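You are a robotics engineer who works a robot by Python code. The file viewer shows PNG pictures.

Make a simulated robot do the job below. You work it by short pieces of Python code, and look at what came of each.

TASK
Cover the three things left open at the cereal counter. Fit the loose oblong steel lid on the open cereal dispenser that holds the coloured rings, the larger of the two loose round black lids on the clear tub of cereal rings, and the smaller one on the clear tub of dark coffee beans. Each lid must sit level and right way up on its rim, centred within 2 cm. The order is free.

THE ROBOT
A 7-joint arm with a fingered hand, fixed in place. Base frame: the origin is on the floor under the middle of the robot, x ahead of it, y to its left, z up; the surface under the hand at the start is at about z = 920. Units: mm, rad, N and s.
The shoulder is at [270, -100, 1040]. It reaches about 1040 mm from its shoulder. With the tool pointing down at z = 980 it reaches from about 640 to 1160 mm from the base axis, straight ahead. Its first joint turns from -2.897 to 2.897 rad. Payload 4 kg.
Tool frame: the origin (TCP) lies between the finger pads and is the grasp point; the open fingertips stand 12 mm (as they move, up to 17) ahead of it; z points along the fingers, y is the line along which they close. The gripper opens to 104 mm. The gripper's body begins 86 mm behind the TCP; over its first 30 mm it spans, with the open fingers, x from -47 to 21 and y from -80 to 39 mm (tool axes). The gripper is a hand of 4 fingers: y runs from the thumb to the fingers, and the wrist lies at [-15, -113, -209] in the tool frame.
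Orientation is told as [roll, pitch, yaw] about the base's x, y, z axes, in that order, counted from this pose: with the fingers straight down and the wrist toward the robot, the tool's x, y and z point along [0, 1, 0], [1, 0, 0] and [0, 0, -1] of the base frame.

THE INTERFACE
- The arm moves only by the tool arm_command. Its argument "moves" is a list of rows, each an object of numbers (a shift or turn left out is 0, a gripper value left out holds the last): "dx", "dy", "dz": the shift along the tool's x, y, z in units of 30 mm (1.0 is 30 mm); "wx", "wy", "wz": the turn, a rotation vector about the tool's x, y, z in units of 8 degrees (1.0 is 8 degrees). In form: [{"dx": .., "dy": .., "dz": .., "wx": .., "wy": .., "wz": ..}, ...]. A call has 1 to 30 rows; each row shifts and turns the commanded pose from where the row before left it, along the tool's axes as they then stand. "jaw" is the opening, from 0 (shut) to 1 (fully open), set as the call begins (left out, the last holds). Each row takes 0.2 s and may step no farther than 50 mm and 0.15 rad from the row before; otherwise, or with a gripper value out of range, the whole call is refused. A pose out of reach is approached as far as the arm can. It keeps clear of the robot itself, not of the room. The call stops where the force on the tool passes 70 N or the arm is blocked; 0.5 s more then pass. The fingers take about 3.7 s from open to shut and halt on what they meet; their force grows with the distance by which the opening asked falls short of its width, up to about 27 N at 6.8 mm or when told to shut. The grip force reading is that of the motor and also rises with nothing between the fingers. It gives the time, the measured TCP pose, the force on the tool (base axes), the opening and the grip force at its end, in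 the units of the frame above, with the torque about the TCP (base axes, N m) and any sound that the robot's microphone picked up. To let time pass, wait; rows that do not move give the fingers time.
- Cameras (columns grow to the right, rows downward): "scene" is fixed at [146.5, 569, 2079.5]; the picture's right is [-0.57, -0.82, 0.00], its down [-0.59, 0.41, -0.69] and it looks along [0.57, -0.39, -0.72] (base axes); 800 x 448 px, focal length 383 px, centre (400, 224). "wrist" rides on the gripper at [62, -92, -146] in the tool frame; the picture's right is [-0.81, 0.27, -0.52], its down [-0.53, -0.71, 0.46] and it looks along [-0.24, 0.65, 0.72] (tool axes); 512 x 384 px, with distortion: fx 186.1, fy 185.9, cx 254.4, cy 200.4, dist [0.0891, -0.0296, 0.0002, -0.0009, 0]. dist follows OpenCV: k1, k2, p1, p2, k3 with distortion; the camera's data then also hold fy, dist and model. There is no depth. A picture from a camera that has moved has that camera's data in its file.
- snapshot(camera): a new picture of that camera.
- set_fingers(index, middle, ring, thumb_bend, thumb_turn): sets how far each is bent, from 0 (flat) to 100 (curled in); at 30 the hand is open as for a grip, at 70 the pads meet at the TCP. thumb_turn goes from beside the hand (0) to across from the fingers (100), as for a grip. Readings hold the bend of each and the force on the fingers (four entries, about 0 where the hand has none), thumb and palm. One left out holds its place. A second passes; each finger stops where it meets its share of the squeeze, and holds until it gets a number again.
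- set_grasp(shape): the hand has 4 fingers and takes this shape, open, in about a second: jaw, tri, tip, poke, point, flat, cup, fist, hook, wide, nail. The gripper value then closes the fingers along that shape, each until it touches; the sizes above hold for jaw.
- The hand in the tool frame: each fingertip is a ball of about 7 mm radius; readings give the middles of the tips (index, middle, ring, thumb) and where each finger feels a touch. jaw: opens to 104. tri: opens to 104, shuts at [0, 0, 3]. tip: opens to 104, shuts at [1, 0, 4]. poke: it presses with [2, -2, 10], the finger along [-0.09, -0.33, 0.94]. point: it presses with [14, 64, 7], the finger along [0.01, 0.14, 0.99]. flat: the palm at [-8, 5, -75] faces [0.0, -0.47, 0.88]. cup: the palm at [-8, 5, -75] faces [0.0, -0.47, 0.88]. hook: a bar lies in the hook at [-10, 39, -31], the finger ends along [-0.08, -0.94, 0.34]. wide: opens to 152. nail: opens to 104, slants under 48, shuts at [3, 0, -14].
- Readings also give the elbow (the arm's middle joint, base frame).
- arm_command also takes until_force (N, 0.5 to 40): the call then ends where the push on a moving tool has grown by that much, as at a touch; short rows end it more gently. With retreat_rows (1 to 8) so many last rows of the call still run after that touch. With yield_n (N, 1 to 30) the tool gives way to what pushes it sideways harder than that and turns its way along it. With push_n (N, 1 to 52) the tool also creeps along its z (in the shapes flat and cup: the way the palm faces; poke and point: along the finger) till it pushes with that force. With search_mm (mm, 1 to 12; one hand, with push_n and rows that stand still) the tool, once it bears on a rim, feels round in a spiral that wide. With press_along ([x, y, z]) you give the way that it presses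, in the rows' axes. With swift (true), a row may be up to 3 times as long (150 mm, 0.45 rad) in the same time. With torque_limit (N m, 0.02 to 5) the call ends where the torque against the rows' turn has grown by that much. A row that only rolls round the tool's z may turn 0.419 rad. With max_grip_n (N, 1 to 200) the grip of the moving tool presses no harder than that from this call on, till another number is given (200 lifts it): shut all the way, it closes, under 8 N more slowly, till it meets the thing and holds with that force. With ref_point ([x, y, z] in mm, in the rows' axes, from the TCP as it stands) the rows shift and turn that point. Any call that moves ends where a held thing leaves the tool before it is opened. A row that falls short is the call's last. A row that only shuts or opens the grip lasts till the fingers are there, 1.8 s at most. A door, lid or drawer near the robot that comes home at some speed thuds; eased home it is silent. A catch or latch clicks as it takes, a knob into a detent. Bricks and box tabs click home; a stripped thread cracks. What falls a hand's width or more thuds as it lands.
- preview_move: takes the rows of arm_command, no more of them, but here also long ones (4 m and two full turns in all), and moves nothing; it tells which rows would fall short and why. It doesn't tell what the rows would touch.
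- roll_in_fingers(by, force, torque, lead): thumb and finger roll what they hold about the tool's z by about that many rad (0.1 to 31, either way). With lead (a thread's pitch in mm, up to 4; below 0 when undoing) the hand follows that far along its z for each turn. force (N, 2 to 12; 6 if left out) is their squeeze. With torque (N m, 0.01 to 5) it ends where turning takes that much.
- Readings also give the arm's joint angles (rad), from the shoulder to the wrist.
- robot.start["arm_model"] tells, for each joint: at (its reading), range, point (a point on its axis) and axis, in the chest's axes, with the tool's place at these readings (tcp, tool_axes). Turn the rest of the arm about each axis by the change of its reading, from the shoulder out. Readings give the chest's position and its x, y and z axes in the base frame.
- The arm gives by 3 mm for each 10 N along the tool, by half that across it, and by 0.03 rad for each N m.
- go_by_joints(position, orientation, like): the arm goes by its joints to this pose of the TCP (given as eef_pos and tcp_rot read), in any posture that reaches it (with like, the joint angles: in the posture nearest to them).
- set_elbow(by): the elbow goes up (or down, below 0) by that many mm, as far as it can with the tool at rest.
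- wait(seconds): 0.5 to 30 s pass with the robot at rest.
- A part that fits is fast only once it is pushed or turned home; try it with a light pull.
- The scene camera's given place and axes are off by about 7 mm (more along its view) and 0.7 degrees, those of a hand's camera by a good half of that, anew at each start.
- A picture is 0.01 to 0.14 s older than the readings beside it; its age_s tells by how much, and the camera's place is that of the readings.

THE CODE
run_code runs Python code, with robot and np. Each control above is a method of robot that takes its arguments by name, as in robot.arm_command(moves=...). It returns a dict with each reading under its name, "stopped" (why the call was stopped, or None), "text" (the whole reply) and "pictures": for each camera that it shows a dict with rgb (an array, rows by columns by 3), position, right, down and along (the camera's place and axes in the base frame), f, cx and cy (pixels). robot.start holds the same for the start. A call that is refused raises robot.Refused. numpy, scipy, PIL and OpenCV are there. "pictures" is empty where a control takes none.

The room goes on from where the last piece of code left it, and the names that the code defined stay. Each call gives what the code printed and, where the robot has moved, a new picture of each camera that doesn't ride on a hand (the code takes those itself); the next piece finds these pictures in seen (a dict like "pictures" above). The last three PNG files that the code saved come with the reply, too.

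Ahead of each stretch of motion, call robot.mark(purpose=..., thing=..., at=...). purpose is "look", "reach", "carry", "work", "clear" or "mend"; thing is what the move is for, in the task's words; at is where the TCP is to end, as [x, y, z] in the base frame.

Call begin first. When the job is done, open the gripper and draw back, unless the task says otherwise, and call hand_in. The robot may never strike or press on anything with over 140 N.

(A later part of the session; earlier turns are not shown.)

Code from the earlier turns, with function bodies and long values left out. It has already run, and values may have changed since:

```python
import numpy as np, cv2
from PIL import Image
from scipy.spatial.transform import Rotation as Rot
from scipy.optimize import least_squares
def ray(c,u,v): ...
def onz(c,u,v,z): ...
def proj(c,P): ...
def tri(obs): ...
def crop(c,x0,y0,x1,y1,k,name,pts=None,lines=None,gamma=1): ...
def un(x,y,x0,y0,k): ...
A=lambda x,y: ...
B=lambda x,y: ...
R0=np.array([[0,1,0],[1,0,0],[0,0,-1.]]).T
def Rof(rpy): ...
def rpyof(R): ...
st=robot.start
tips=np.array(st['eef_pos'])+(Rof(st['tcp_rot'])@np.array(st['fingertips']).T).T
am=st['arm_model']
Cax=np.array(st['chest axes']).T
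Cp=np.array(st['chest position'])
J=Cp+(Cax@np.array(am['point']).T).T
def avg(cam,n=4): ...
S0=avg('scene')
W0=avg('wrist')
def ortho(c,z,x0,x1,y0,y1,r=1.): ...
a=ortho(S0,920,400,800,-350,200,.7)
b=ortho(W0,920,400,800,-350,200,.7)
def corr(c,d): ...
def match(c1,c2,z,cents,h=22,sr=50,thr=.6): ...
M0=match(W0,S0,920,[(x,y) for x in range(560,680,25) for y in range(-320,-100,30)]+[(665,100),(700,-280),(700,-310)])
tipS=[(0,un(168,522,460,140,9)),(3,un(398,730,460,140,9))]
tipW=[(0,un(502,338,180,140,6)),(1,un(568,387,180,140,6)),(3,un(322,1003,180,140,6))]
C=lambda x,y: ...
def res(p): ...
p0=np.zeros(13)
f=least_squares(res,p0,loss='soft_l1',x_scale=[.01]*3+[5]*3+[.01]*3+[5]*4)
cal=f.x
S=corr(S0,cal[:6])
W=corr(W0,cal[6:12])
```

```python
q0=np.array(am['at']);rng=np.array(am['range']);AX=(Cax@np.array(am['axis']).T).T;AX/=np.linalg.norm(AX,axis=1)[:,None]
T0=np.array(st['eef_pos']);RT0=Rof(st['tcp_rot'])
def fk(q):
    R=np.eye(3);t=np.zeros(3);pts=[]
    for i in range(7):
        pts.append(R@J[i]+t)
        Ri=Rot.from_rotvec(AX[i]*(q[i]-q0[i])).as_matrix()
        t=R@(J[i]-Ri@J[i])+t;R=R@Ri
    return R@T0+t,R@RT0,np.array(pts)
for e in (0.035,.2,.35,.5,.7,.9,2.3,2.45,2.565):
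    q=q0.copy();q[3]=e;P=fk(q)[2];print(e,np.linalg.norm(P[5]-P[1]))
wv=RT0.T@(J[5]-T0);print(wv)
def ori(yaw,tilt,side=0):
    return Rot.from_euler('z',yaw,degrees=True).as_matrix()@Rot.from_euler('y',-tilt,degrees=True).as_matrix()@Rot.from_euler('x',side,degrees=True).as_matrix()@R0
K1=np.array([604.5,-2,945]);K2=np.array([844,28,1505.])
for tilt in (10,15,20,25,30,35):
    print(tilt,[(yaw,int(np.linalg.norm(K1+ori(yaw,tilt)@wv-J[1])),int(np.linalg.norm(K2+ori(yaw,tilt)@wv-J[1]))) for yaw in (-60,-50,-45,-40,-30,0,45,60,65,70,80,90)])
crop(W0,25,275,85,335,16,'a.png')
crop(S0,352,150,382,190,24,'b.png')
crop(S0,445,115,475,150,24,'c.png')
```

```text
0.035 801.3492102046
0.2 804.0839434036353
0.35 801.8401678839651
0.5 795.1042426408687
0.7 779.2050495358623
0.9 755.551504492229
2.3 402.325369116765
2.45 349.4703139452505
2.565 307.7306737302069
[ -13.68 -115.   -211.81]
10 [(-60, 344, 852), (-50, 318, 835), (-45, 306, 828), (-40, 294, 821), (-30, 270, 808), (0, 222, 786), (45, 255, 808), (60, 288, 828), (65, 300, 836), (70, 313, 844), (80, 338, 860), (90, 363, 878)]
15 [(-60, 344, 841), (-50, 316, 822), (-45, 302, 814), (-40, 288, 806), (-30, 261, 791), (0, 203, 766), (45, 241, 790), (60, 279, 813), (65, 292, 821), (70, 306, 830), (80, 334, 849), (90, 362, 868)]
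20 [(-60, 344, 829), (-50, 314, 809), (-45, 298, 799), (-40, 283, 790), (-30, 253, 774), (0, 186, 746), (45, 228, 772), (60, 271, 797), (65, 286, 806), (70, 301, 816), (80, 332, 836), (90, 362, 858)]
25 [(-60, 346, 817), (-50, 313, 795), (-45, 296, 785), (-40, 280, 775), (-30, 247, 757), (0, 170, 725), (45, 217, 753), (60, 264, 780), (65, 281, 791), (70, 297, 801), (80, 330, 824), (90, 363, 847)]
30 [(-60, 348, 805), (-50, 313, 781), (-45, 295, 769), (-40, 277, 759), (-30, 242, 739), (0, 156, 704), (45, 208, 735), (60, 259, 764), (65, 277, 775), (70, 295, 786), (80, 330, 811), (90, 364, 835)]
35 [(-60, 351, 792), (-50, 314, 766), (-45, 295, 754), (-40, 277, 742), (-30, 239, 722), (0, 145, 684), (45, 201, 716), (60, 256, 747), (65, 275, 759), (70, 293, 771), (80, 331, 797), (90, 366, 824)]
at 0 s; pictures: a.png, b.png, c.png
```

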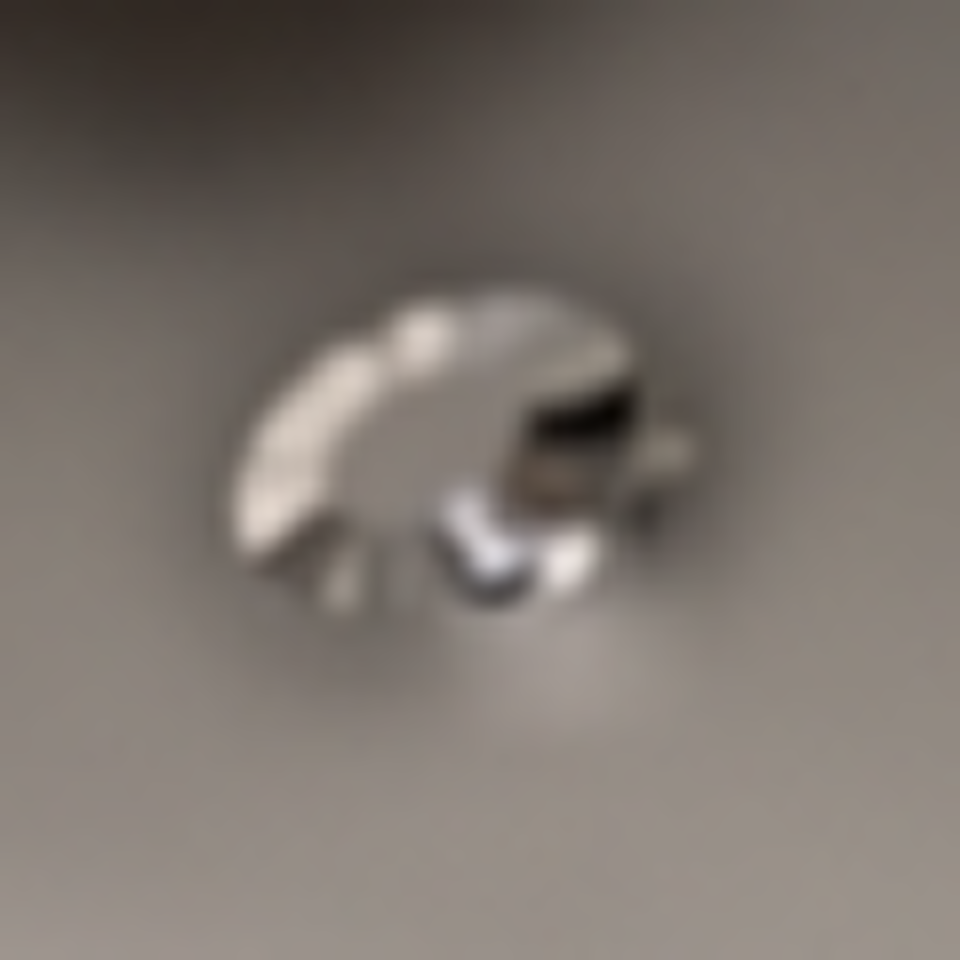

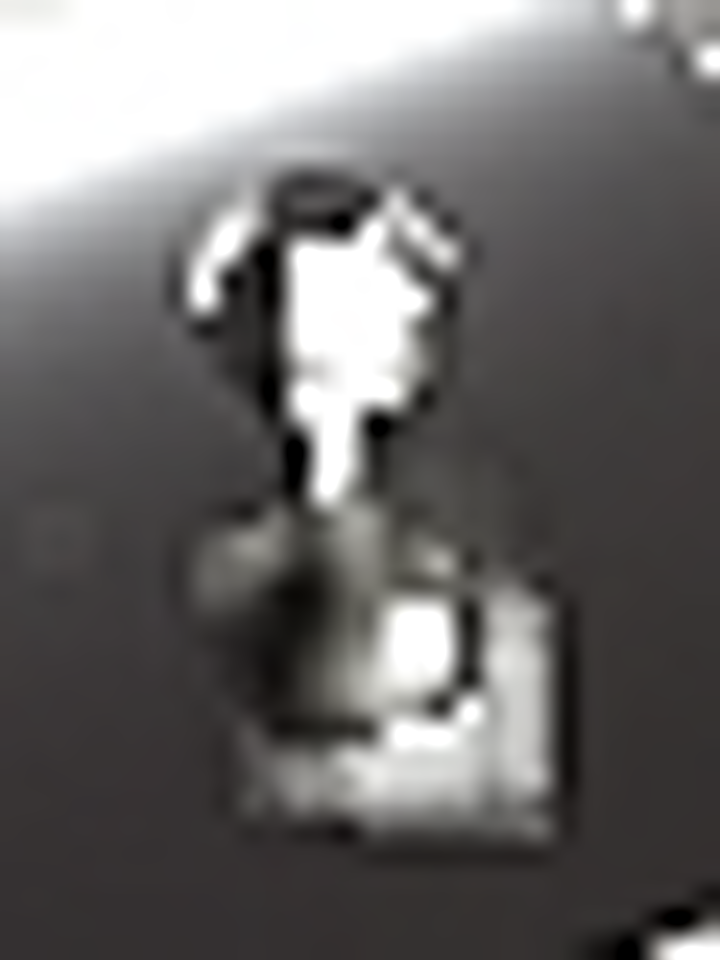

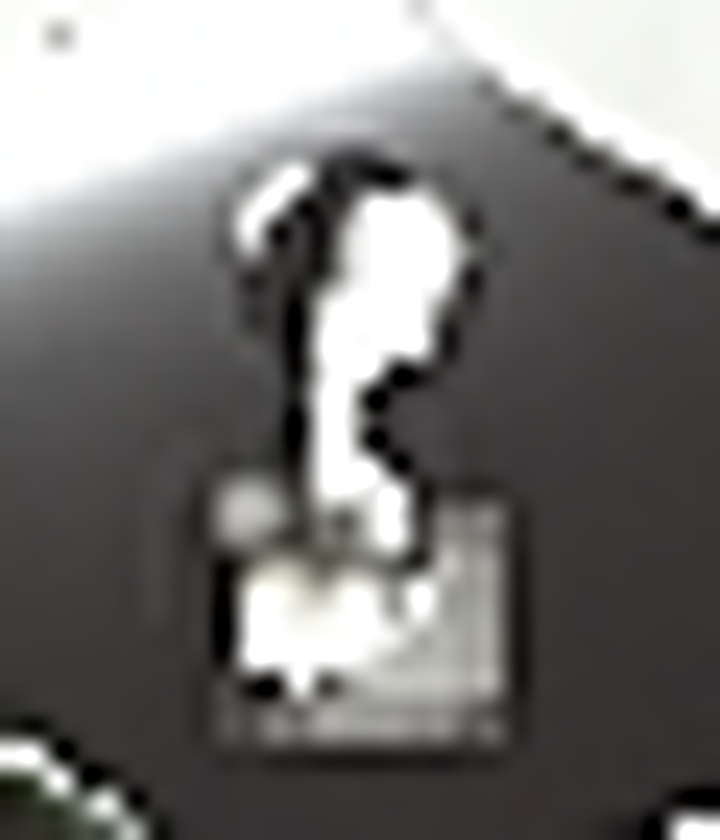

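```python
from scipy.spatial.transform import Slerp
from scipy.interpolate import CubicSpline, PchipInterpolator
last=st
def pose(r=None):
    r=r or last; return np.array(r['eef_pos'],float),Rof(r['tcp_rot'])
def torows(Ps,Rs):
    rows=[]
    for i in range(1,len(Ps)):
        d=Rs[i-1].T@(Ps[i]-Ps[i-1])/30; w=np.degrees(Rot.from_matrix(Rs[i-1].T@Rs[i]).as_rotvec())/8
        rows.append(dict(zip(('dx','dy','dz','wx','wy','wz'),map(float,[*d,*w]))))
    return rows
def path(wps,step=30,ang=.1,n=None,start=None,ease=True):
    P,R=start or pose()
    Ps=np.array([P]+[np.array(w[0],float) for w in wps]);Rs=Rot.from_matrix([R]+[w[1] for w in wps])
    seg=np.maximum(np.linalg.norm(np.diff(Ps,axis=0),axis=1)/step,(Rs[:-1].inv()*Rs[1:]).magnitude()/ang)+1e-6
    s=np.r_[0,np.cumsum(seg)]
    n=n or int(np.ceil(s[-1]))+(2 if ease else 0)
    v=np.ones(n)
    if ease and n>=4: v[0]=v[-1]=.35;v[1]=v[-2]=.7
    u=np.clip(np.r_[0,np.cumsum(v)]/v.sum()*s[-1],0,s[-1])
    return PchipInterpolator(s,Ps)(u),Slerp(s,Rs)(u).as_matrix()
def prev(wps):
    P,R=pose()
    return robot.preview_move(moves=torows([P]+[np.array(w[0],float) for w in wps],[R]+[w[1] for w in wps]))
for yaw,tilt in [(-52,30),(-50,28),(-54,33)]:
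    R=ori(yaw,tilt)
    r=prev([([620,-70,1200],ori(yaw/2,tilt/2)),(K1+[0,0,120],R),(K1,R),(K1+[-5,0,150],R),([610,20,1350],R),([630,28,1560],R),([760,28,1545],R),(K2+[0,0,25],R),(K2+[0,0,15],R),(K2,R),(K2-[0,0,10],R)])
    print(yaw,tilt,r['text'])
```

```text
-52 30 every row is in reach
fingertips at the last pose, as now bent (base frame): [[879.0, -8.0, 1523.0], [866.0, -19.0, 1523.0], [851.0, -28.0, 1526.0], [811.0, 69.0, 1465.0]]
-50 28 would fall short: row 8 (row 8: the arm is stretched; short by 7.0 mm and 0.0 rad; another posture of the arm reaches the last pose)
fingertips at the last pose, as now bent (base frame): [[880.0, -7.0, 1522.0], [868.0, -19.0, 1521.0], [854.0, -28.0, 1525.0], [809.0, 69.0, 1467.0]]
-54 33 every row is in reach
fingertips at the last pose, as now bent (base frame): [[876.0, -8.0, 1526.0], [864.0, -19.0, 1526.0], [848.0, -27.0, 1529.0], [814.0, 69.0, 1463.0]]
at 0 s; pictures: scene
```

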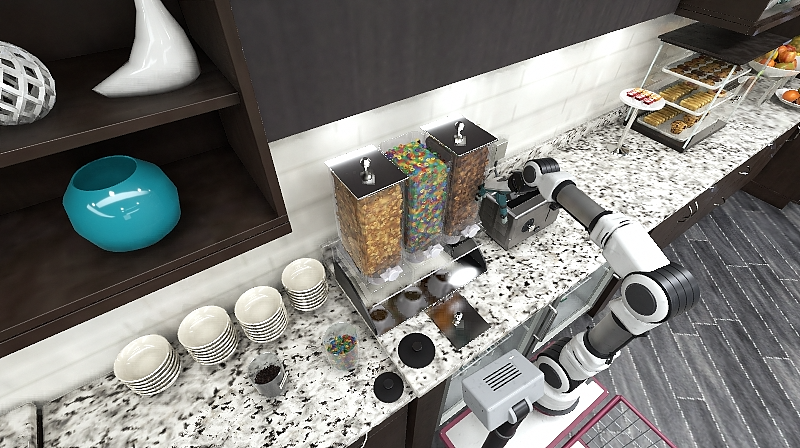

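```python
print('tap mid',tri([(S,*A(868,648)),(W,*B(252,445))]))
print('tap right',tri([(S,*A(1012,568)),(W,*B(527,595))]))
print('shelf corner',tri([(S,*A(1045,622)),(W,*B(562,672))]))
print('toaster corner',tri([(S,*A(1182,515)),(W,*B(745,750))]))
RA=ori(-52,30)
wps=[([655,-120,1240],ori(-14,5)),([615,-30,1130],ori(-42,21)),([604,-2,1040],RA)]
Ps,Rs=path(wps,step=30,ang=.1)
for P,R in zip(Ps,Rs): print(P,int(np.linalg.norm(P+R@wv-J[1])),(P+R@[24,74,-13]).round())
print(robot.preview_move(moves=torows(Ps,Rs))['text'])
for yaw,tilt in [(-50,30),(-48,30),(-46,30),(-49,27)]:
    R=ori(yaw,tilt)
    r=prev(wps+[(K1,R),(K1+[-5,0,20],R),(K1+[-15,0,150],R),([600,20,1350],R),([630,28,1560],R),([760,28,1545],R),(K2+[0,0,30],R),(K2+[0,0,20],R),(K2+[0,0,10],R),(K2,R)])
    print(yaw,tilt,r['text'])
```

```text
tap mid (array([ 729.84,   12.14, 1160.01]), [0.5, 0.5])
tap right (array([ 733.34, -145.54, 1154.05]), [1.1, 1.1])
shelf corner (array([ 749.16, -226.57, 1021.18]), [0.9, 0.9])
toaster corner (array([ 744.09, -384.93, 1078.41]), [2.1, 2.1])
[ 696.3 -165.2 1274.8] 549 [ 770. -141. 1288.]
[ 690.18 -159.35 1270.97] 539 [ 765. -138. 1285.]
[ 678.28 -147.74 1262.84] 518 [ 754. -131. 1278.]
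[ 663.28 -131.42 1250.07] 490 [ 739. -121. 1268.]
[ 652.3  -115.49 1235.8 ] 465 [ 728. -111. 1256.]
[ 643.5   -99.1  1220.18] 440 [ 719. -101. 1244.]
[ 635.77  -82.48 1203.28] 418 [ 710.  -90. 1230.]
[ 629.02  -66.28 1185.1 ] 399 [ 701.  -79. 1215.]
[ 623.15  -51.17 1165.66] 384 [ 693.  -69. 1199.]
[ 618.08  -37.81 1144.95] 371 [ 684.  -60. 1181.]
[ 613.69  -26.78 1122.87] 361 [ 677.  -53. 1162.]
[ 609.84  -17.27 1098.01] 352 [ 670.  -45. 1140.]
[ 606.6    -9.05 1070.61] 345 [ 664.  -38. 1116.]
[ 604.77   -4.16 1050.36] 343 [ 660.  -34. 1098.]
[ 604.   -2. 1040.] 342 [ 658.  -33. 1088.]
every row is in reach
fingertips at the last pose, as now bent (base frame): [[639.0, -38.0, 1068.0], [627.0, -50.0, 1068.0], [612.0, -59.0, 1071.0], [572.0, 38.0, 1010.0]]
-50 30 every row is in reach
fingertips at the last pose, as now bent (base frame): [[880.0, -7.0, 1533.0], [868.0, -19.0, 1533.0], [853.0, -28.0, 1536.0], [810.0, 67.0, 1475.0]]
-48 30 would fall short: row 4, 5 (row 4: joint 4 at its end (1 is at the shoulder); short by 12.0 mm and 0.017 rad; another posture of the arm reaches the last pose)
fingertips at the last pose, as now bent (base frame): [[881.0, -5.0, 1533.0], [869.0, -18.0, 1533.0], [855.0, -27.0, 1536.0], [809.0, 66.0, 1475.0]]
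-46 30 would fall short: row 4, 5 (row 4: joint 4 at its end (1 is at the shoulder); short by 30.0 mm and 0.035 rad; another posture of the arm reaches the last pose)
fingertips at the last pose, as now bent (base frame): [[882.0, -4.0, 1533.0], [871.0, -17.0, 1533.0], [857.0, -27.0, 1536.0], [807.0, 65.0, 1475.0]]
-49 27 would fall short: row 10 (row 10: the arm is stretched; short by 16.0 mm and 0.0 rad; another posture of the arm reaches the last pose)
fingertips at the last pose, as now bent (base frame): [[882.0, -7.0, 1531.0], [870.0, -19.0, 1530.0], [856.0, -29.0, 1534.0], [808.0, 68.0, 1478.0]]
at 0 s; pictures: scene
```

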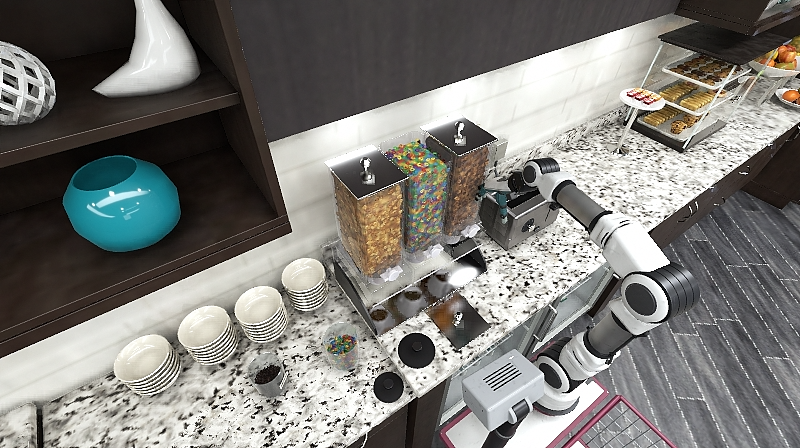

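```python
def show(r):
    for k in ('stopped','t','eef_pos','tcp_rot','contact_force','wrist_torque','finger_gap','finger_force','bend','finger forces','fingertips','touch','joint angles','elbow'): print(k,r.get(k),end='; ')
    print([l for l in r['text'].split('\n') if 'sound' in l.lower() or 'heard' in l.lower()])
def go(wps,step=30,ang=.1,n=None,ease=True,start=None,**kw):
    global last
    last=robot.arm_command(moves=torows(*path(wps,step,ang,n,start=start,ease=ease)),**kw);show(last);return last
Ws=[W0]
def wsnap():
    c=avg('wrist',3);c['pose']=pose();c['tips']=np.array(last['fingertips']);Ws.append(c);return corr(c,cal[6:12])
RA=ori(-51,29)
robot.mark(purpose='reach',thing='oblong steel lid',at=[604,-2,945])
r=go([([655,-120,1240],ori(-14,5)),([615,-30,1130],ori(-42,21)),([604,-2,1030],RA)])
print(r['pictures'].keys())
W1=wsnap();crop(W1,0,0,512,384,3,'a.png',pts=[K1])
```

```text
stopped None; t 4.7; eef_pos [604.0, -2.9, 1031.6]; tcp_rot [0.001, -0.51, -0.892]; contact_force [-0.5, 0.1, -0.9]; wrist_torque [-0.03, 0.01, 0.03]; finger_gap 103.7; finger_force 0.1; bend [30.0, 30.0, 30.0, 30.0, 97.0]; finger forces [0.1, 0.0, 0.0, 0.1, 0.0, 0.1]; fingertips [[6.5, 58.3, 3.2], [-11.8, 58.7, 3.4], [-27.5, 59.5, -0.1], [-0.2, -58.7, 1.4]]; touch None; joint angles [-0.216, 0.127, 0.719, 2.492, -1.194, 1.414, 2.623]; elbow [347.4, -52.5, 1456.8]; []
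dict_keys([])
at 5 s; pictures: scene, a.png
```

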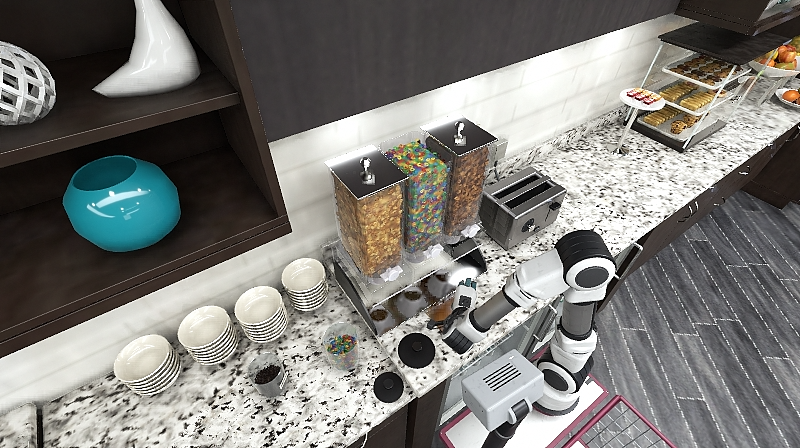

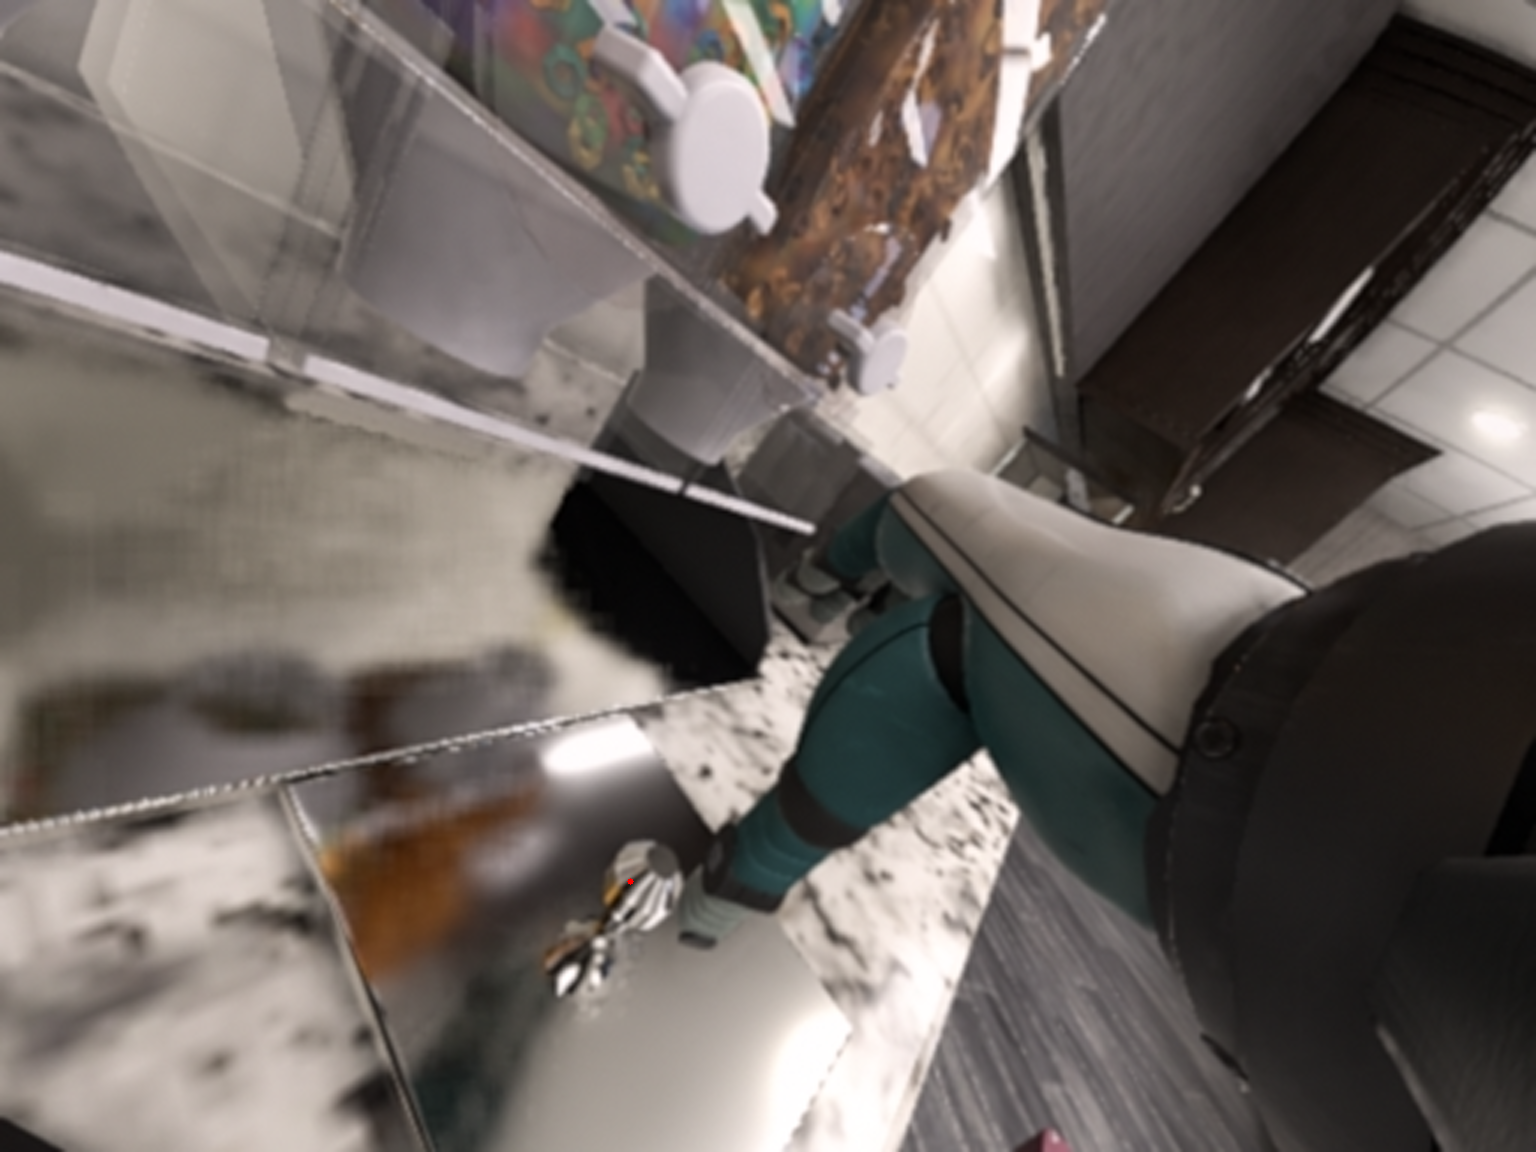

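```python
S1=avg('scene');tips1=pose()[0]+(pose()[1]@np.array(last['fingertips']).T).T
crop(W1,170,270,245,345,14,'a.png',gamma=.8)
Image.fromarray(np.hstack([ortho(c,917,450,750,-250,250,.9) for c in (S,W,W1)])).save('b.png')
crop(corr(S1,cal[:6]),420,265,500,365,11,'c.png',pts=tips1,gamma=.7)
M1=match(W1,S,917,[(x,y) for x in (600,630,660) for y in (100,125,150)]+[(665,-105),(665,-135),(665,-165),(665,-200),(530,-105),(505,-105),(505,-140),(530,-140),(495,-60),(495,-20)],h=18,sr=14,thr=.7)
for m in M1: print(m[2])
```

```text
[630.   100.     2.33   8.02   0.9 ]
[660.   100.     2.72   5.18   0.96]
[ 665.   -105.      1.52    7.63    0.79]
[ 665.   -135.      1.66    6.23    0.89]
[ 665.   -165.      1.62    7.26    0.96]
[ 665.   -200.      1.85    7.36    0.94]
[ 530.   -105.      2.63    6.49    0.8 ]
[ 505.   -105.      3.01    6.88    0.75]
[ 530.   -140.      3.2     7.27    0.95]
at 5 s; pictures: a.png, b.png, c.png
```

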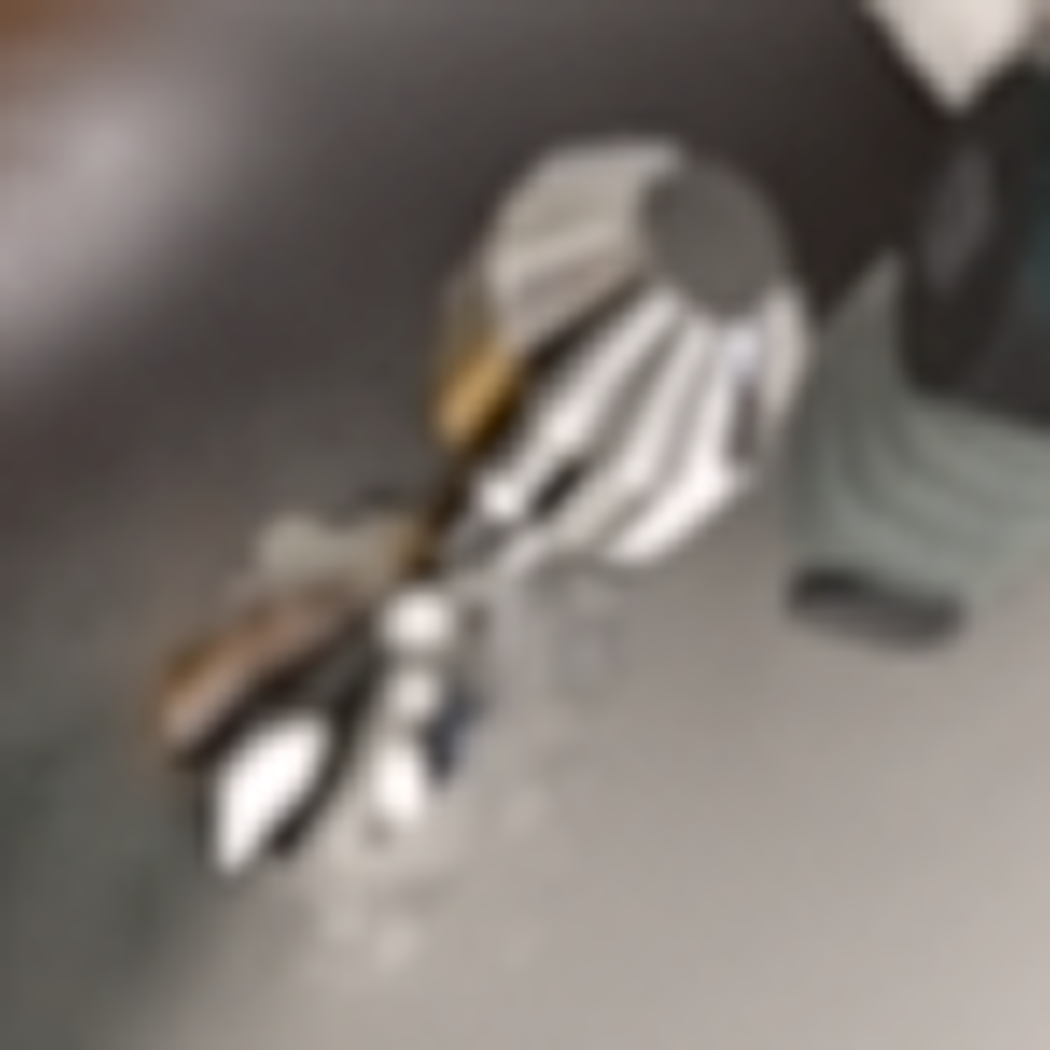

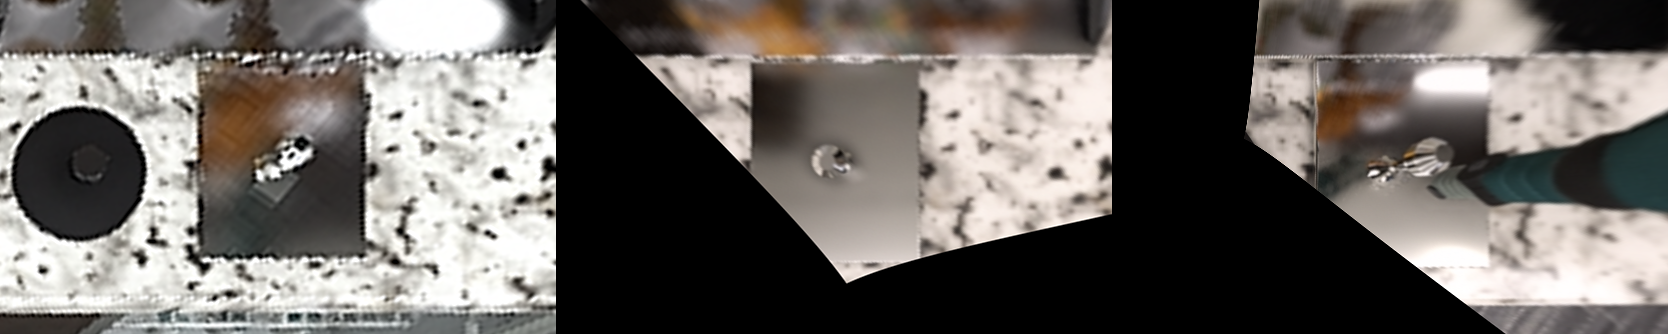

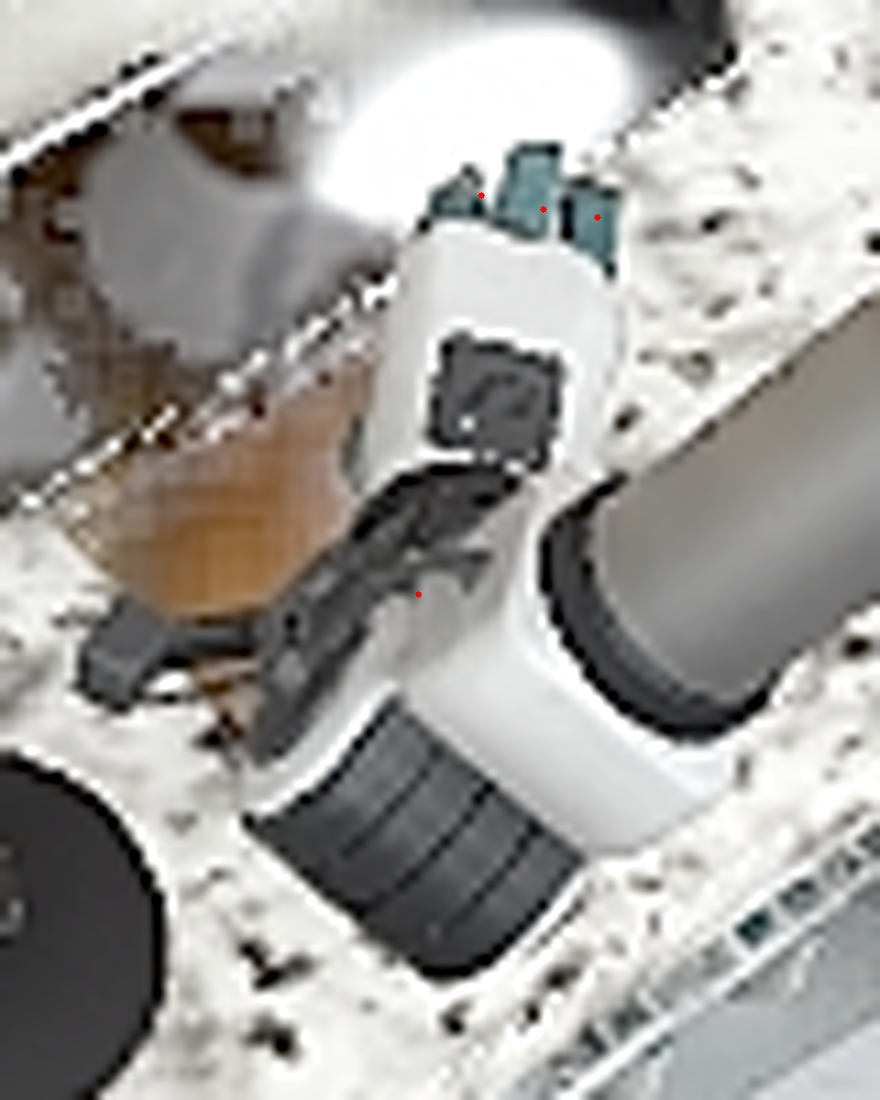

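```python
PM=[(0,a,b,0) for a,b,i in M0 if i[4]>.85]+[(1,a,b,0) for a,b,i in M1 if i[4]>.78]   # (wrist idx, wrist px, scene px, level)
D=lambda x,y:un(x,y,0,0,3)
TP={'c1':[('s',A(822,885)),(0,B(147,600)),(1,D(290,785))],
    'c2':[('s',A(952,808)),(0,B(337,683)),(1,D(632,715))],
    'c3':[('s',A(1080,945)),(0,B(138,962)),(1,D(852,1028))],
    'top':[(0,un(425,455,25,275,16)),(1,un(712,238,170,270,14))],
    'ball':[('s',un(885,325,360,280,9)),(0,un(450,460,25,275,16)),(1,un(630,362,170,270,14))],
    'tapm':[(0,B(250,447)),(1,D(722,157))],
    'tapr':[(0,B(525,596)),(1,D(883,363))],
    'shelf':[('s',A(1045,622)),(0,B(562,672)),(1,D(817,528))],
    'tray':[('s',A(1068,722)),(0,un(133,950,180,140,6)),(1,D(760,680))]}
def cams(p):
    d={i:corr(c,p[6:12]) for i,c in enumerate(Ws)};d['s']=corr(S0,p[:6]);return d
def res(p):
    Cm=cams(p);S=Cm['s']
    r=[p[:3]/.012,p[3:6]/[7,7,12],p[6:9]/.006,p[9:12]/4,[(p[12]-920)/4,(p[13]-910)/30]]
    for i,a,b,l in PM: r.append((proj(S,onz(Cm[i],*a,p[12+l]))[0]-b)/.4)
    for i,q in tipS: r.append((proj(S,tips[i])[0]-q)/1.5)
    for i,q in tipW: r.append((proj(Cm[0],tips[i])[0]-q)/1.5)
    for k,ob in TP.items():
        P,_=tri([(Cm[i],*q) for i,q in ob])
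        for i,q in ob: r.append((proj(Cm[i],P)[0]-q)/.8)
    return np.concatenate(r)
def ba():
    global cal,Cm,S
    f=least_squares(res,np.r_[cal,910][:14],loss='soft_l1',x_scale=[.01]*3+[5]*3+[.01]*3+[5]*5);cal=f.x
    print(np.degrees(cal[:3]),cal[3:6],np.degrees(cal[6:9]),cal[9:],'rms',np.sqrt(np.mean(f.fun**2)))
    Cm=cams(cal);S=Cm['s']
    for k,ob in TP.items(): print(k,*tri([(Cm[i],*q) for i,q in ob]))
ba()
for z in (920,923,926): print(onz(Cm[1],*un(425,585,170,270,14),z))
def circ(c,r,n=40):
    t=np.linspace(0,2*np.pi,n+1);return np.array(c)+r*np.stack([np.cos(t),np.sin(t),0*t],1)
top=tri([(Cm[i],*q) for i,q in TP['top']])[0]
crop(Cm[1],170,270,245,345,14,'a.png',gamma=.8,lines=[circ(top,7),circ(top-[0,0,9],14),circ(top-[0,0,18],14),circ(top-[0,0,33],4)])
crop(Cm[0],25,275,85,335,14,'b.png',gamma=.8,lines=[circ(top,7),circ(top-[0,0,9],14),circ(top-[0,0,18],14)])
```

```text
[ 0.77  0.21 -0.68] [ 8.47 -4.21  4.42] [-0.06 -0.36 -0.46] [ -0.77  -4.31  -5.62 919.85 910.  ] rms 0.6624388195558962
c1 [686.25  72.21 926.11] [2.2, 0.5, 1.9]
c2 [684.97 -74.74 926.37] [2.2, 1.3, 0.9]
c3 [513.5  -75.12 927.44] [3.2, 2.1, 2.4]
top [599.67  -2.06 959.88] [0.4, 0.4]
ball [598.82  -1.47 946.25] [0.5, 0.7, 0.6]
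tapm [ 728.     16.66 1154.22] [0.7, 0.7]
tapr [ 729.68 -143.46 1153.46] [0.4, 0.4]
shelf [ 735.04 -214.97 1046.73] [4.6, 3.4, 2.5]
tray [ 696.91 -232.34  922.49] [0.9, 0.6, 0.4]
[598.28   1.51 920.  ]
[597.67   3.91 923.  ]
[597.07   6.32 926.  ]
at 5 s; pictures: a.png, b.png
```

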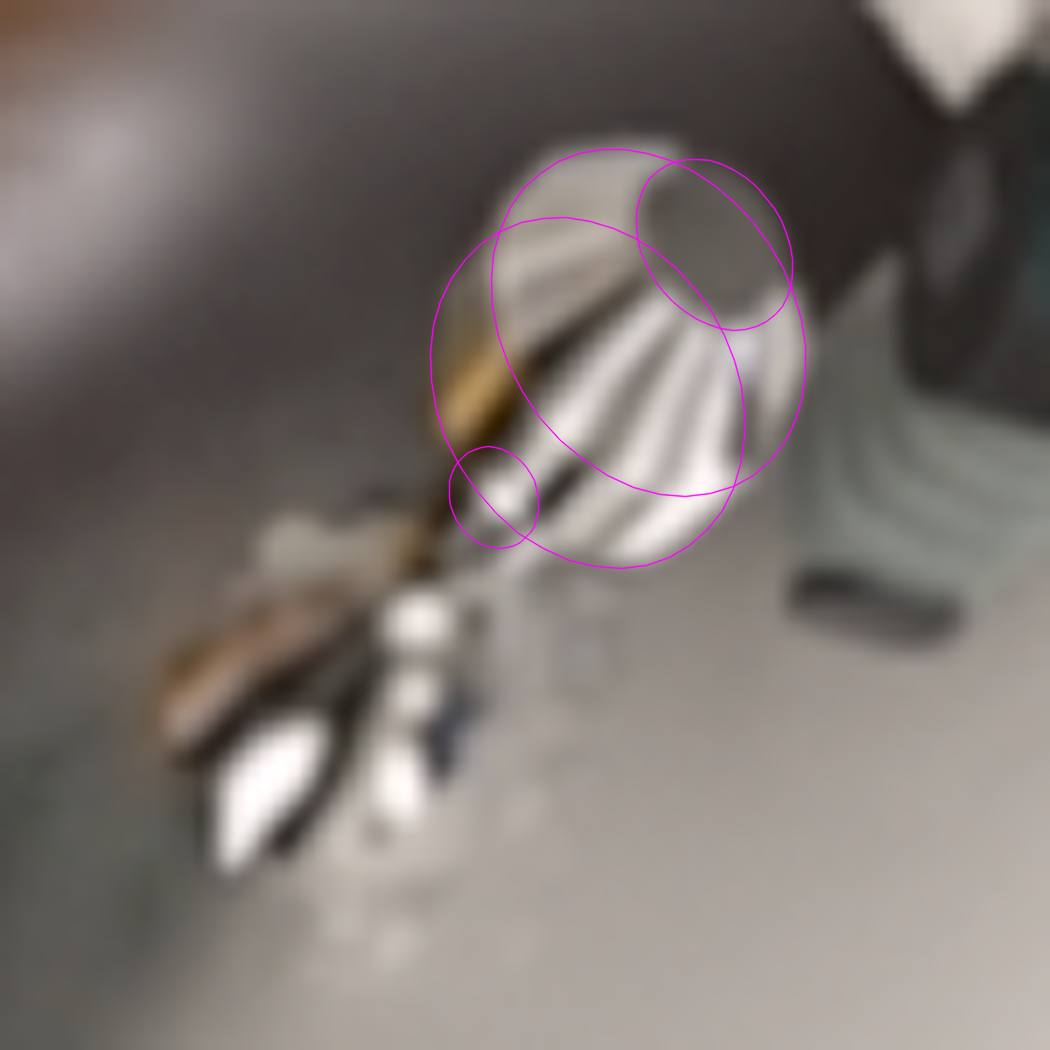

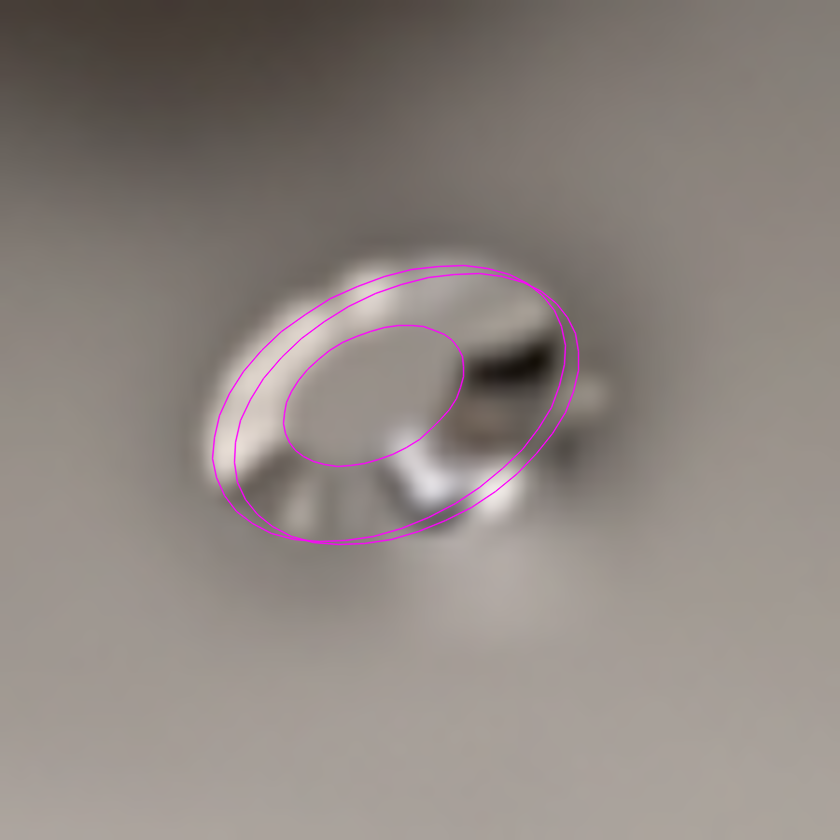

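```python
LQ=[C(*q) for q in [(98,405),(440,275),(697,497),(337,657),(768,158),(1052,62),(1318,238),(1043,354)]]
def lids(p,L=172,Wd=147):
    x,y,z,pitch,a=p;Rz=Rot.from_euler('z',a).as_matrix()
    return np.array([np.array([x,y,z])+Rz@[sx*L/2,k*pitch+sy*Wd/2,0] for k in (1,-1) for sx,sy in ((1,1),(1,-1),(-1,-1),(-1,1))])
f=least_squares(lambda p:(proj(S,lids(p))-LQ).ravel(),[844,28,1480,155,0],loss='soft_l1');print(f.x,np.degrees(f.x[4]),f.fun)
ball=np.array([599.5,-1.5,946]);K2=f.x[:3]+[0,0,20]
for yaw,tilt in [(-51,29),(-52,29),(-51,27),(-52,31)]:
    R=ori(yaw,tilt);o=-3*R[:,2]
    r=prev([(ball+o-25*R[:,2],R),(ball+o,R),(ball+o+[-3,0,20],R),(ball+[-12,0,150],R),([600,20,1350],R),([630,28,1560],R),([760,28,1545],R),(K2+o+[0,0,30],R),(K2+o+[0,0,20],R),(K2+o+[0,0,10],R),(K2+o,R)])
    print(yaw,tilt,r['text'])
```

```text
[ 838.72   30.27 1486.36  154.22    0.  ] 0.2617987211020119 [ 0.51 -0.61  0.09  0.22 -0.21  1.02 -0.15  0.04  0.47 -0.36 -1.67 -0.73  0.38 -0.02 -0.15  0.37]
-51 29 would fall short: row 8 (row 8: the arm is stretched; short by 12.0 mm and 0.0 rad; another posture of the arm reaches the last pose)
fingertips at the last pose, as now bent (base frame): [[875.0, -4.0, 1534.0], [862.0, -16.0, 1534.0], [848.0, -25.0, 1537.0], [805.0, 72.0, 1478.0]]
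-52 29 would fall short: row 8 (row 8: the arm is stretched; short by 17.0 mm and 0.0 rad; another posture of the arm reaches the last pose)
fingertips at the last pose, as now bent (base frame): [[874.0, -5.0, 1534.0], [862.0, -16.0, 1534.0], [847.0, -25.0, 1537.0], [806.0, 73.0, 1479.0]]
-51 27 would fall short: row 8, 9 (row 8: the arm is stretched; short by 25.0 mm and 0.0 rad; another posture of the arm reaches the last pose)
fingertips at the last pose, as now bent (base frame): [[875.0, -5.0, 1532.0], [863.0, -17.0, 1532.0], [849.0, -26.0, 1535.0], [805.0, 73.0, 1480.0]]
-52 31 would fall short: row 8 (row 8: the arm is stretched; short by 5.0 mm and 0.0 rad; another posture of the arm reaches the last pose)
fingertips at the last pose, as now bent (base frame): [[873.0, -4.0, 1536.0], [861.0, -15.0, 1535.0], [846.0, -24.0, 1539.0], [807.0, 72.0, 1476.0]]
at 5 s; pictures: scene
```

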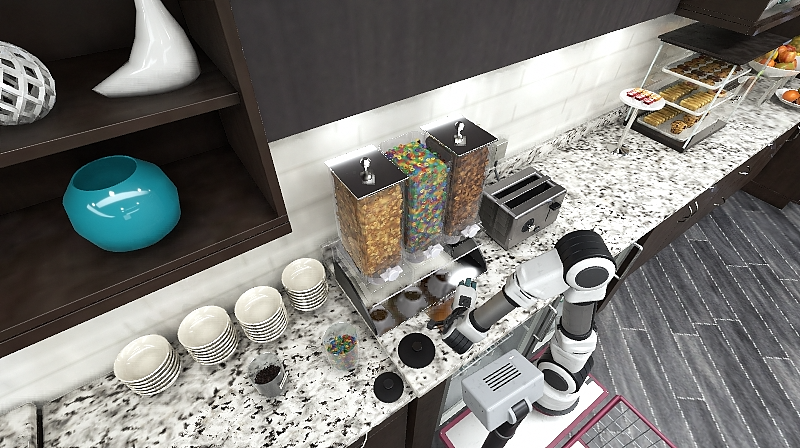

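```python
RA=ori(-51,30)
robot.mark(purpose='reach',thing='oblong steel lid',at=[599,0,949])
last=robot.set_grasp(shape='tri');show(last)
G=ball-3*RA[:,2]
r=go([(G-20*RA[:,2],RA)],n=9,jaw=0.44)
W2=wsnap();P,R=pose();tp=P+(R@np.array(last['fingertips']).T).T;print(tp)
crop(W2,180,170,340,330,7,'a.png',pts=np.vstack([tp,ball]),lines=[circ(top,7),circ(top-[0,0,9],14),circ(top-[0,0,18],14)],gamma=.7)
```

```text
stopped None; t 5.6; eef_pos [605.3, -2.2, 1030.4]; tcp_rot [0.002, -0.51, -0.89]; contact_force [0.9, 0.3, -0.2]; wrist_torque [-0.02, 0.0, 0.0]; finger_gap 102.0; finger_force 0.0; bend [31.0, 30.0, 92.0, 30.0, 97.0]; finger forces [0.1, 0.1, 0.0, 0.1, 0.1, 0.0]; fingertips [[7.7, 57.8, 2.8], [-7.9, 59.0, 4.0], [-25.0, -8.8, -50.9], [-0.2, -58.7, 1.4]]; touch None; joint angles [-0.216, 0.126, 0.719, 2.494, -1.194, 1.408, 2.621]; elbow [347.4, -52.5, 1456.8]; []
stopped None; t 8.4; eef_pos [588.0, 7.5, 967.7]; tcp_rot [-0.007, -0.521, -0.886]; contact_force [-0.1, -0.2, 0.1]; wrist_torque [-0.01, -0.03, 0.01]; finger_gap 44.4; finger_force 0.0; bend [52.0, 52.0, 95.0, 53.0, 100.0]; finger forces [0.1, 0.0, 0.0, 0.0, 0.0, 0.1]; fingertips [[8.9, 30.9, 3.7], [-8.0, 29.3, 4.0], [-24.7, -6.8, -54.4], [-0.5, -30.7, 3.4]]; touch None; joint angles [-0.328, 0.351, 0.707, 2.539, -1.225, 1.487, 2.894]; elbow [429.0, -18.0, 1429.5]; []
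[[ 613.01   -9.1   979.82]
 [ 599.1   -18.78  978.86]
 [ 548.25   17.73 1011.65]
 [ 571.82   26.48  949.47]]
at 8 s; pictures: scene, a.png
```

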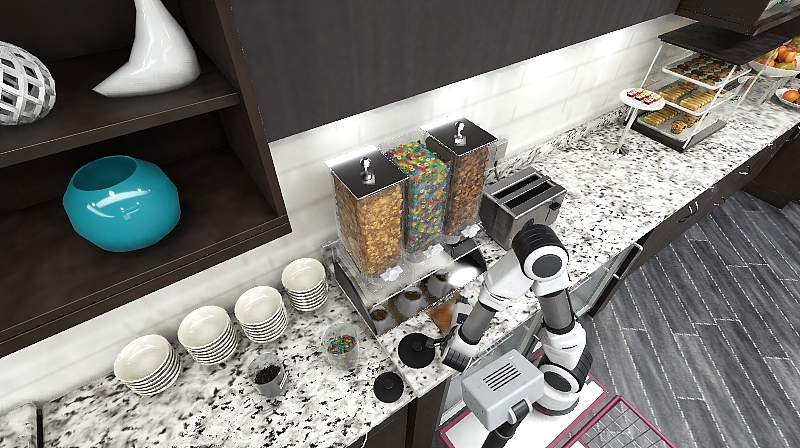

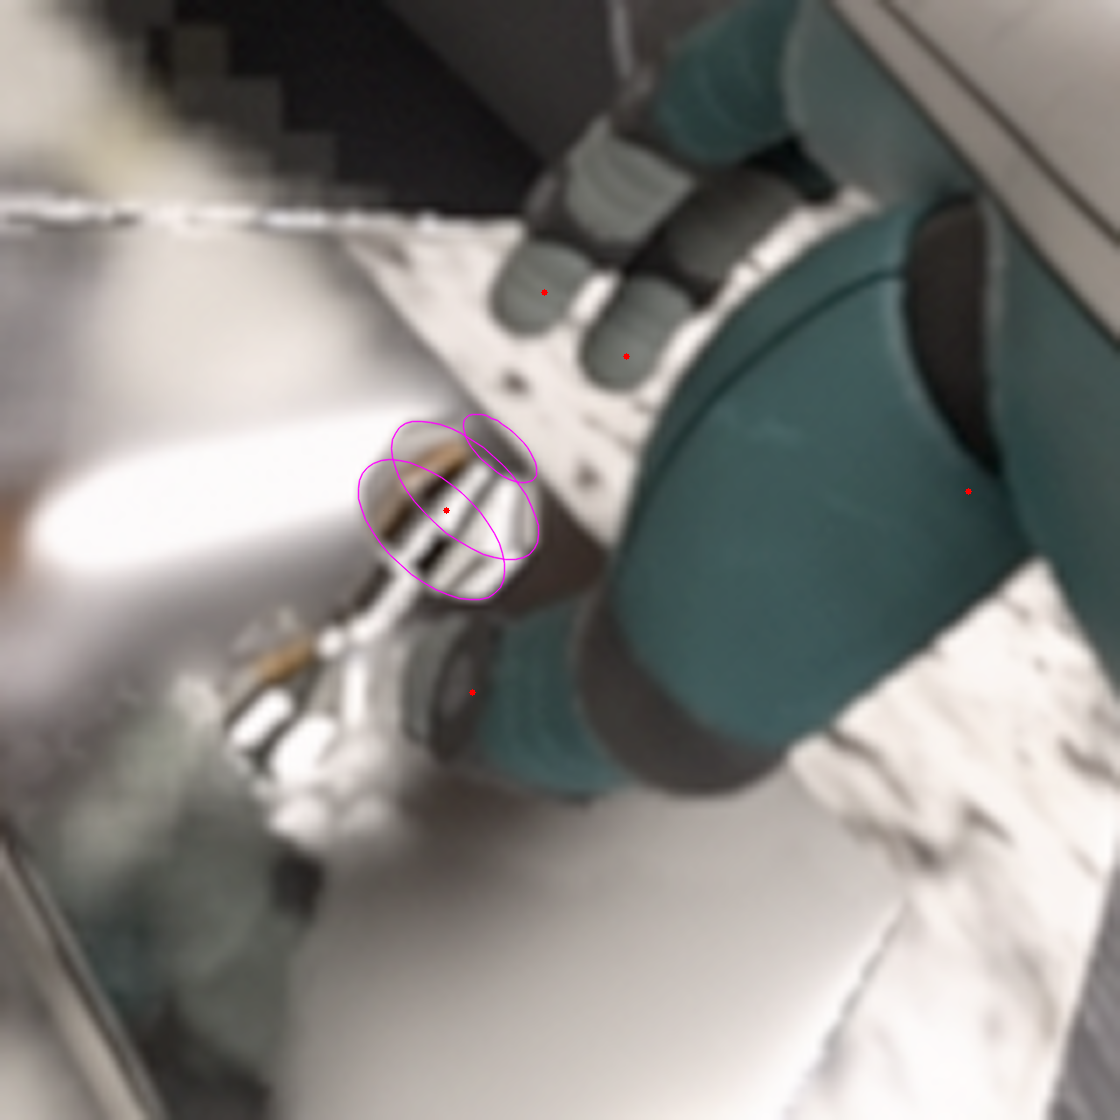

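```python
def camM(c):
    M=np.array([c['right'],c['down'],c['along']]).T;u,_,vt=np.linalg.svd(M);return u@vt
Mtc=RT0.T@camM(W0);ptc=RT0.T@(W0['position']-T0)
def tcpof(c):
    R=camM(c)@Mtc.T;return c['position']-R@ptc,R
def now(): return tcpof(robot.snapshot(camera='wrist')['pictures']['wrist'])
for c in Ws: print(tcpof(c)[0],rpyof(tcpof(c)[1])*1000)
P,R=now();print(P,R.T@(ball-P))
print(robot.preview_move(moves=[{'dx':0}])['text'])
print((P+(R@np.array(last['fingertips']).T).T))
print(robot.preview_move(moves=torows(*path([(G,RA)],n=5,start=(P,R))))['text'])
```

```text
[ 696.3 -165.2 1274.8] [2. 2. 0.]
[ 604.45   -2.54 1029.85] [   5.79 -508.72 -891.36]
[588.37   8.08 965.46] [  -2.4  -517.73 -886.  ]
[588.37   8.08 965.46] [ 2.62  2.94 24.06]
every row is in reach
fingertips at the last pose, as now bent (base frame): [[614.0, -8.0, 979.0], [600.0, -19.0, 979.0], [549.0, 18.0, 1011.0], [574.0, 28.0, 949.0]]
[[ 613.4    -8.52  977.52]
 [ 599.51  -18.23  976.5 ]
 [ 548.55   18.   1009.42]
 [ 572.17   27.12  947.31]]
every row is in reach
fingertips at the last pose, as now bent (base frame): [[624.0, -17.0, 962.0], [610.0, -28.0, 962.0], [559.0, 10.0, 994.0], [584.0, 19.0, 932.0]]
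at 8 s; pictures: scene
```

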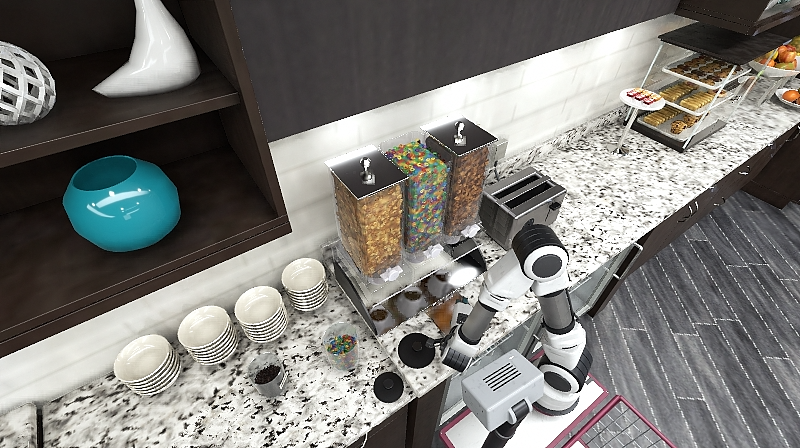

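```python
r=go([(G,RA)],n=5,start=(P+[.4,0,1],R),jaw=0.38,until_force=4)
W3=wsnap();print(tcpof(Ws[-1])[0])
crop(W3,200,180,320,300,8,'a.png',pts=[ball],gamma=.7)
P,R=now();e=R.T@(ball-P);print('ball in tool',e)
if abs(e[0])<3.5 and abs(e[2]-3)<3.5:
    last=robot.arm_command(moves=[{'dx':0}]*4,jaw=0,max_grip_n=18);show(last)
    W4=wsnap();crop(W4,200,180,320,300,8,'b.png',pts=[ball],gamma=.7);crop(W4,0,0,512,384,2,'c.png')
```

```text
stopped stopped in row 5: the force on the tool changed by as much as was asked; the commanded pose now lies on the row's line, as far along as the tool got; t 10.3; eef_pos [597.5, 0.1, 950.5]; tcp_rot [-0.005, -0.527, -0.889]; contact_force [0.0, 0.3, 3.8]; wrist_torque [0.06, 0.04, 0.05]; finger_gap 38.3; finger_force 0.0; bend [55.0, 55.0, 95.0, 56.0, 100.0]; finger forces [0.0, 0.0, 0.0, 0.0, 2.9, 0.0]; fingertips [[9.4, 27.4, 3.2], [-9.1, 26.4, 3.8], [-24.7, -6.8, -54.4], [0.6, -25.6, 2.8]]; touch [None, None, None, [4.4, -29.3, 11.5]]; joint angles [-0.326, 0.405, 0.672, 2.546, -1.281, 1.487, 2.943]; elbow [447.9, -13.3, 1413.8]; []
[599.23   1.61 950.57]
ball in tool [-1.75 -0.05  5.25]
stopped None; t 12.3; eef_pos [598.2, 0.4, 950.6]; tcp_rot [-0.006, -0.531, -0.887]; contact_force [-0.6, -1.1, -0.6]; wrist_torque [-0.13, -0.04, -0.02]; finger_gap 22.6; finger_force 12.9; bend [63.0, 63.0, 100.0, 60.0, 100.0]; finger forces [5.1, 5.5, 0.0, 0.0, 10.9, 0.0]; fingertips [[8.6, 15.8, 3.7], [-8.5, 15.9, 3.3], [-24.3, -7.0, -64.9], [-0.6, -20.3, 2.8]]; touch [[7.1, 12.0, 5.3], [-7.6, 12.0, 4.3], None, [0.5, -14.2, 1.3]]; joint angles [-0.328, 0.41, 0.67, 2.546, -1.283, 1.491, 2.948]; elbow [447.5, -13.0, 1414.3]; []
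at 12 s; pictures: scene, a.png, b.png, c.png
```

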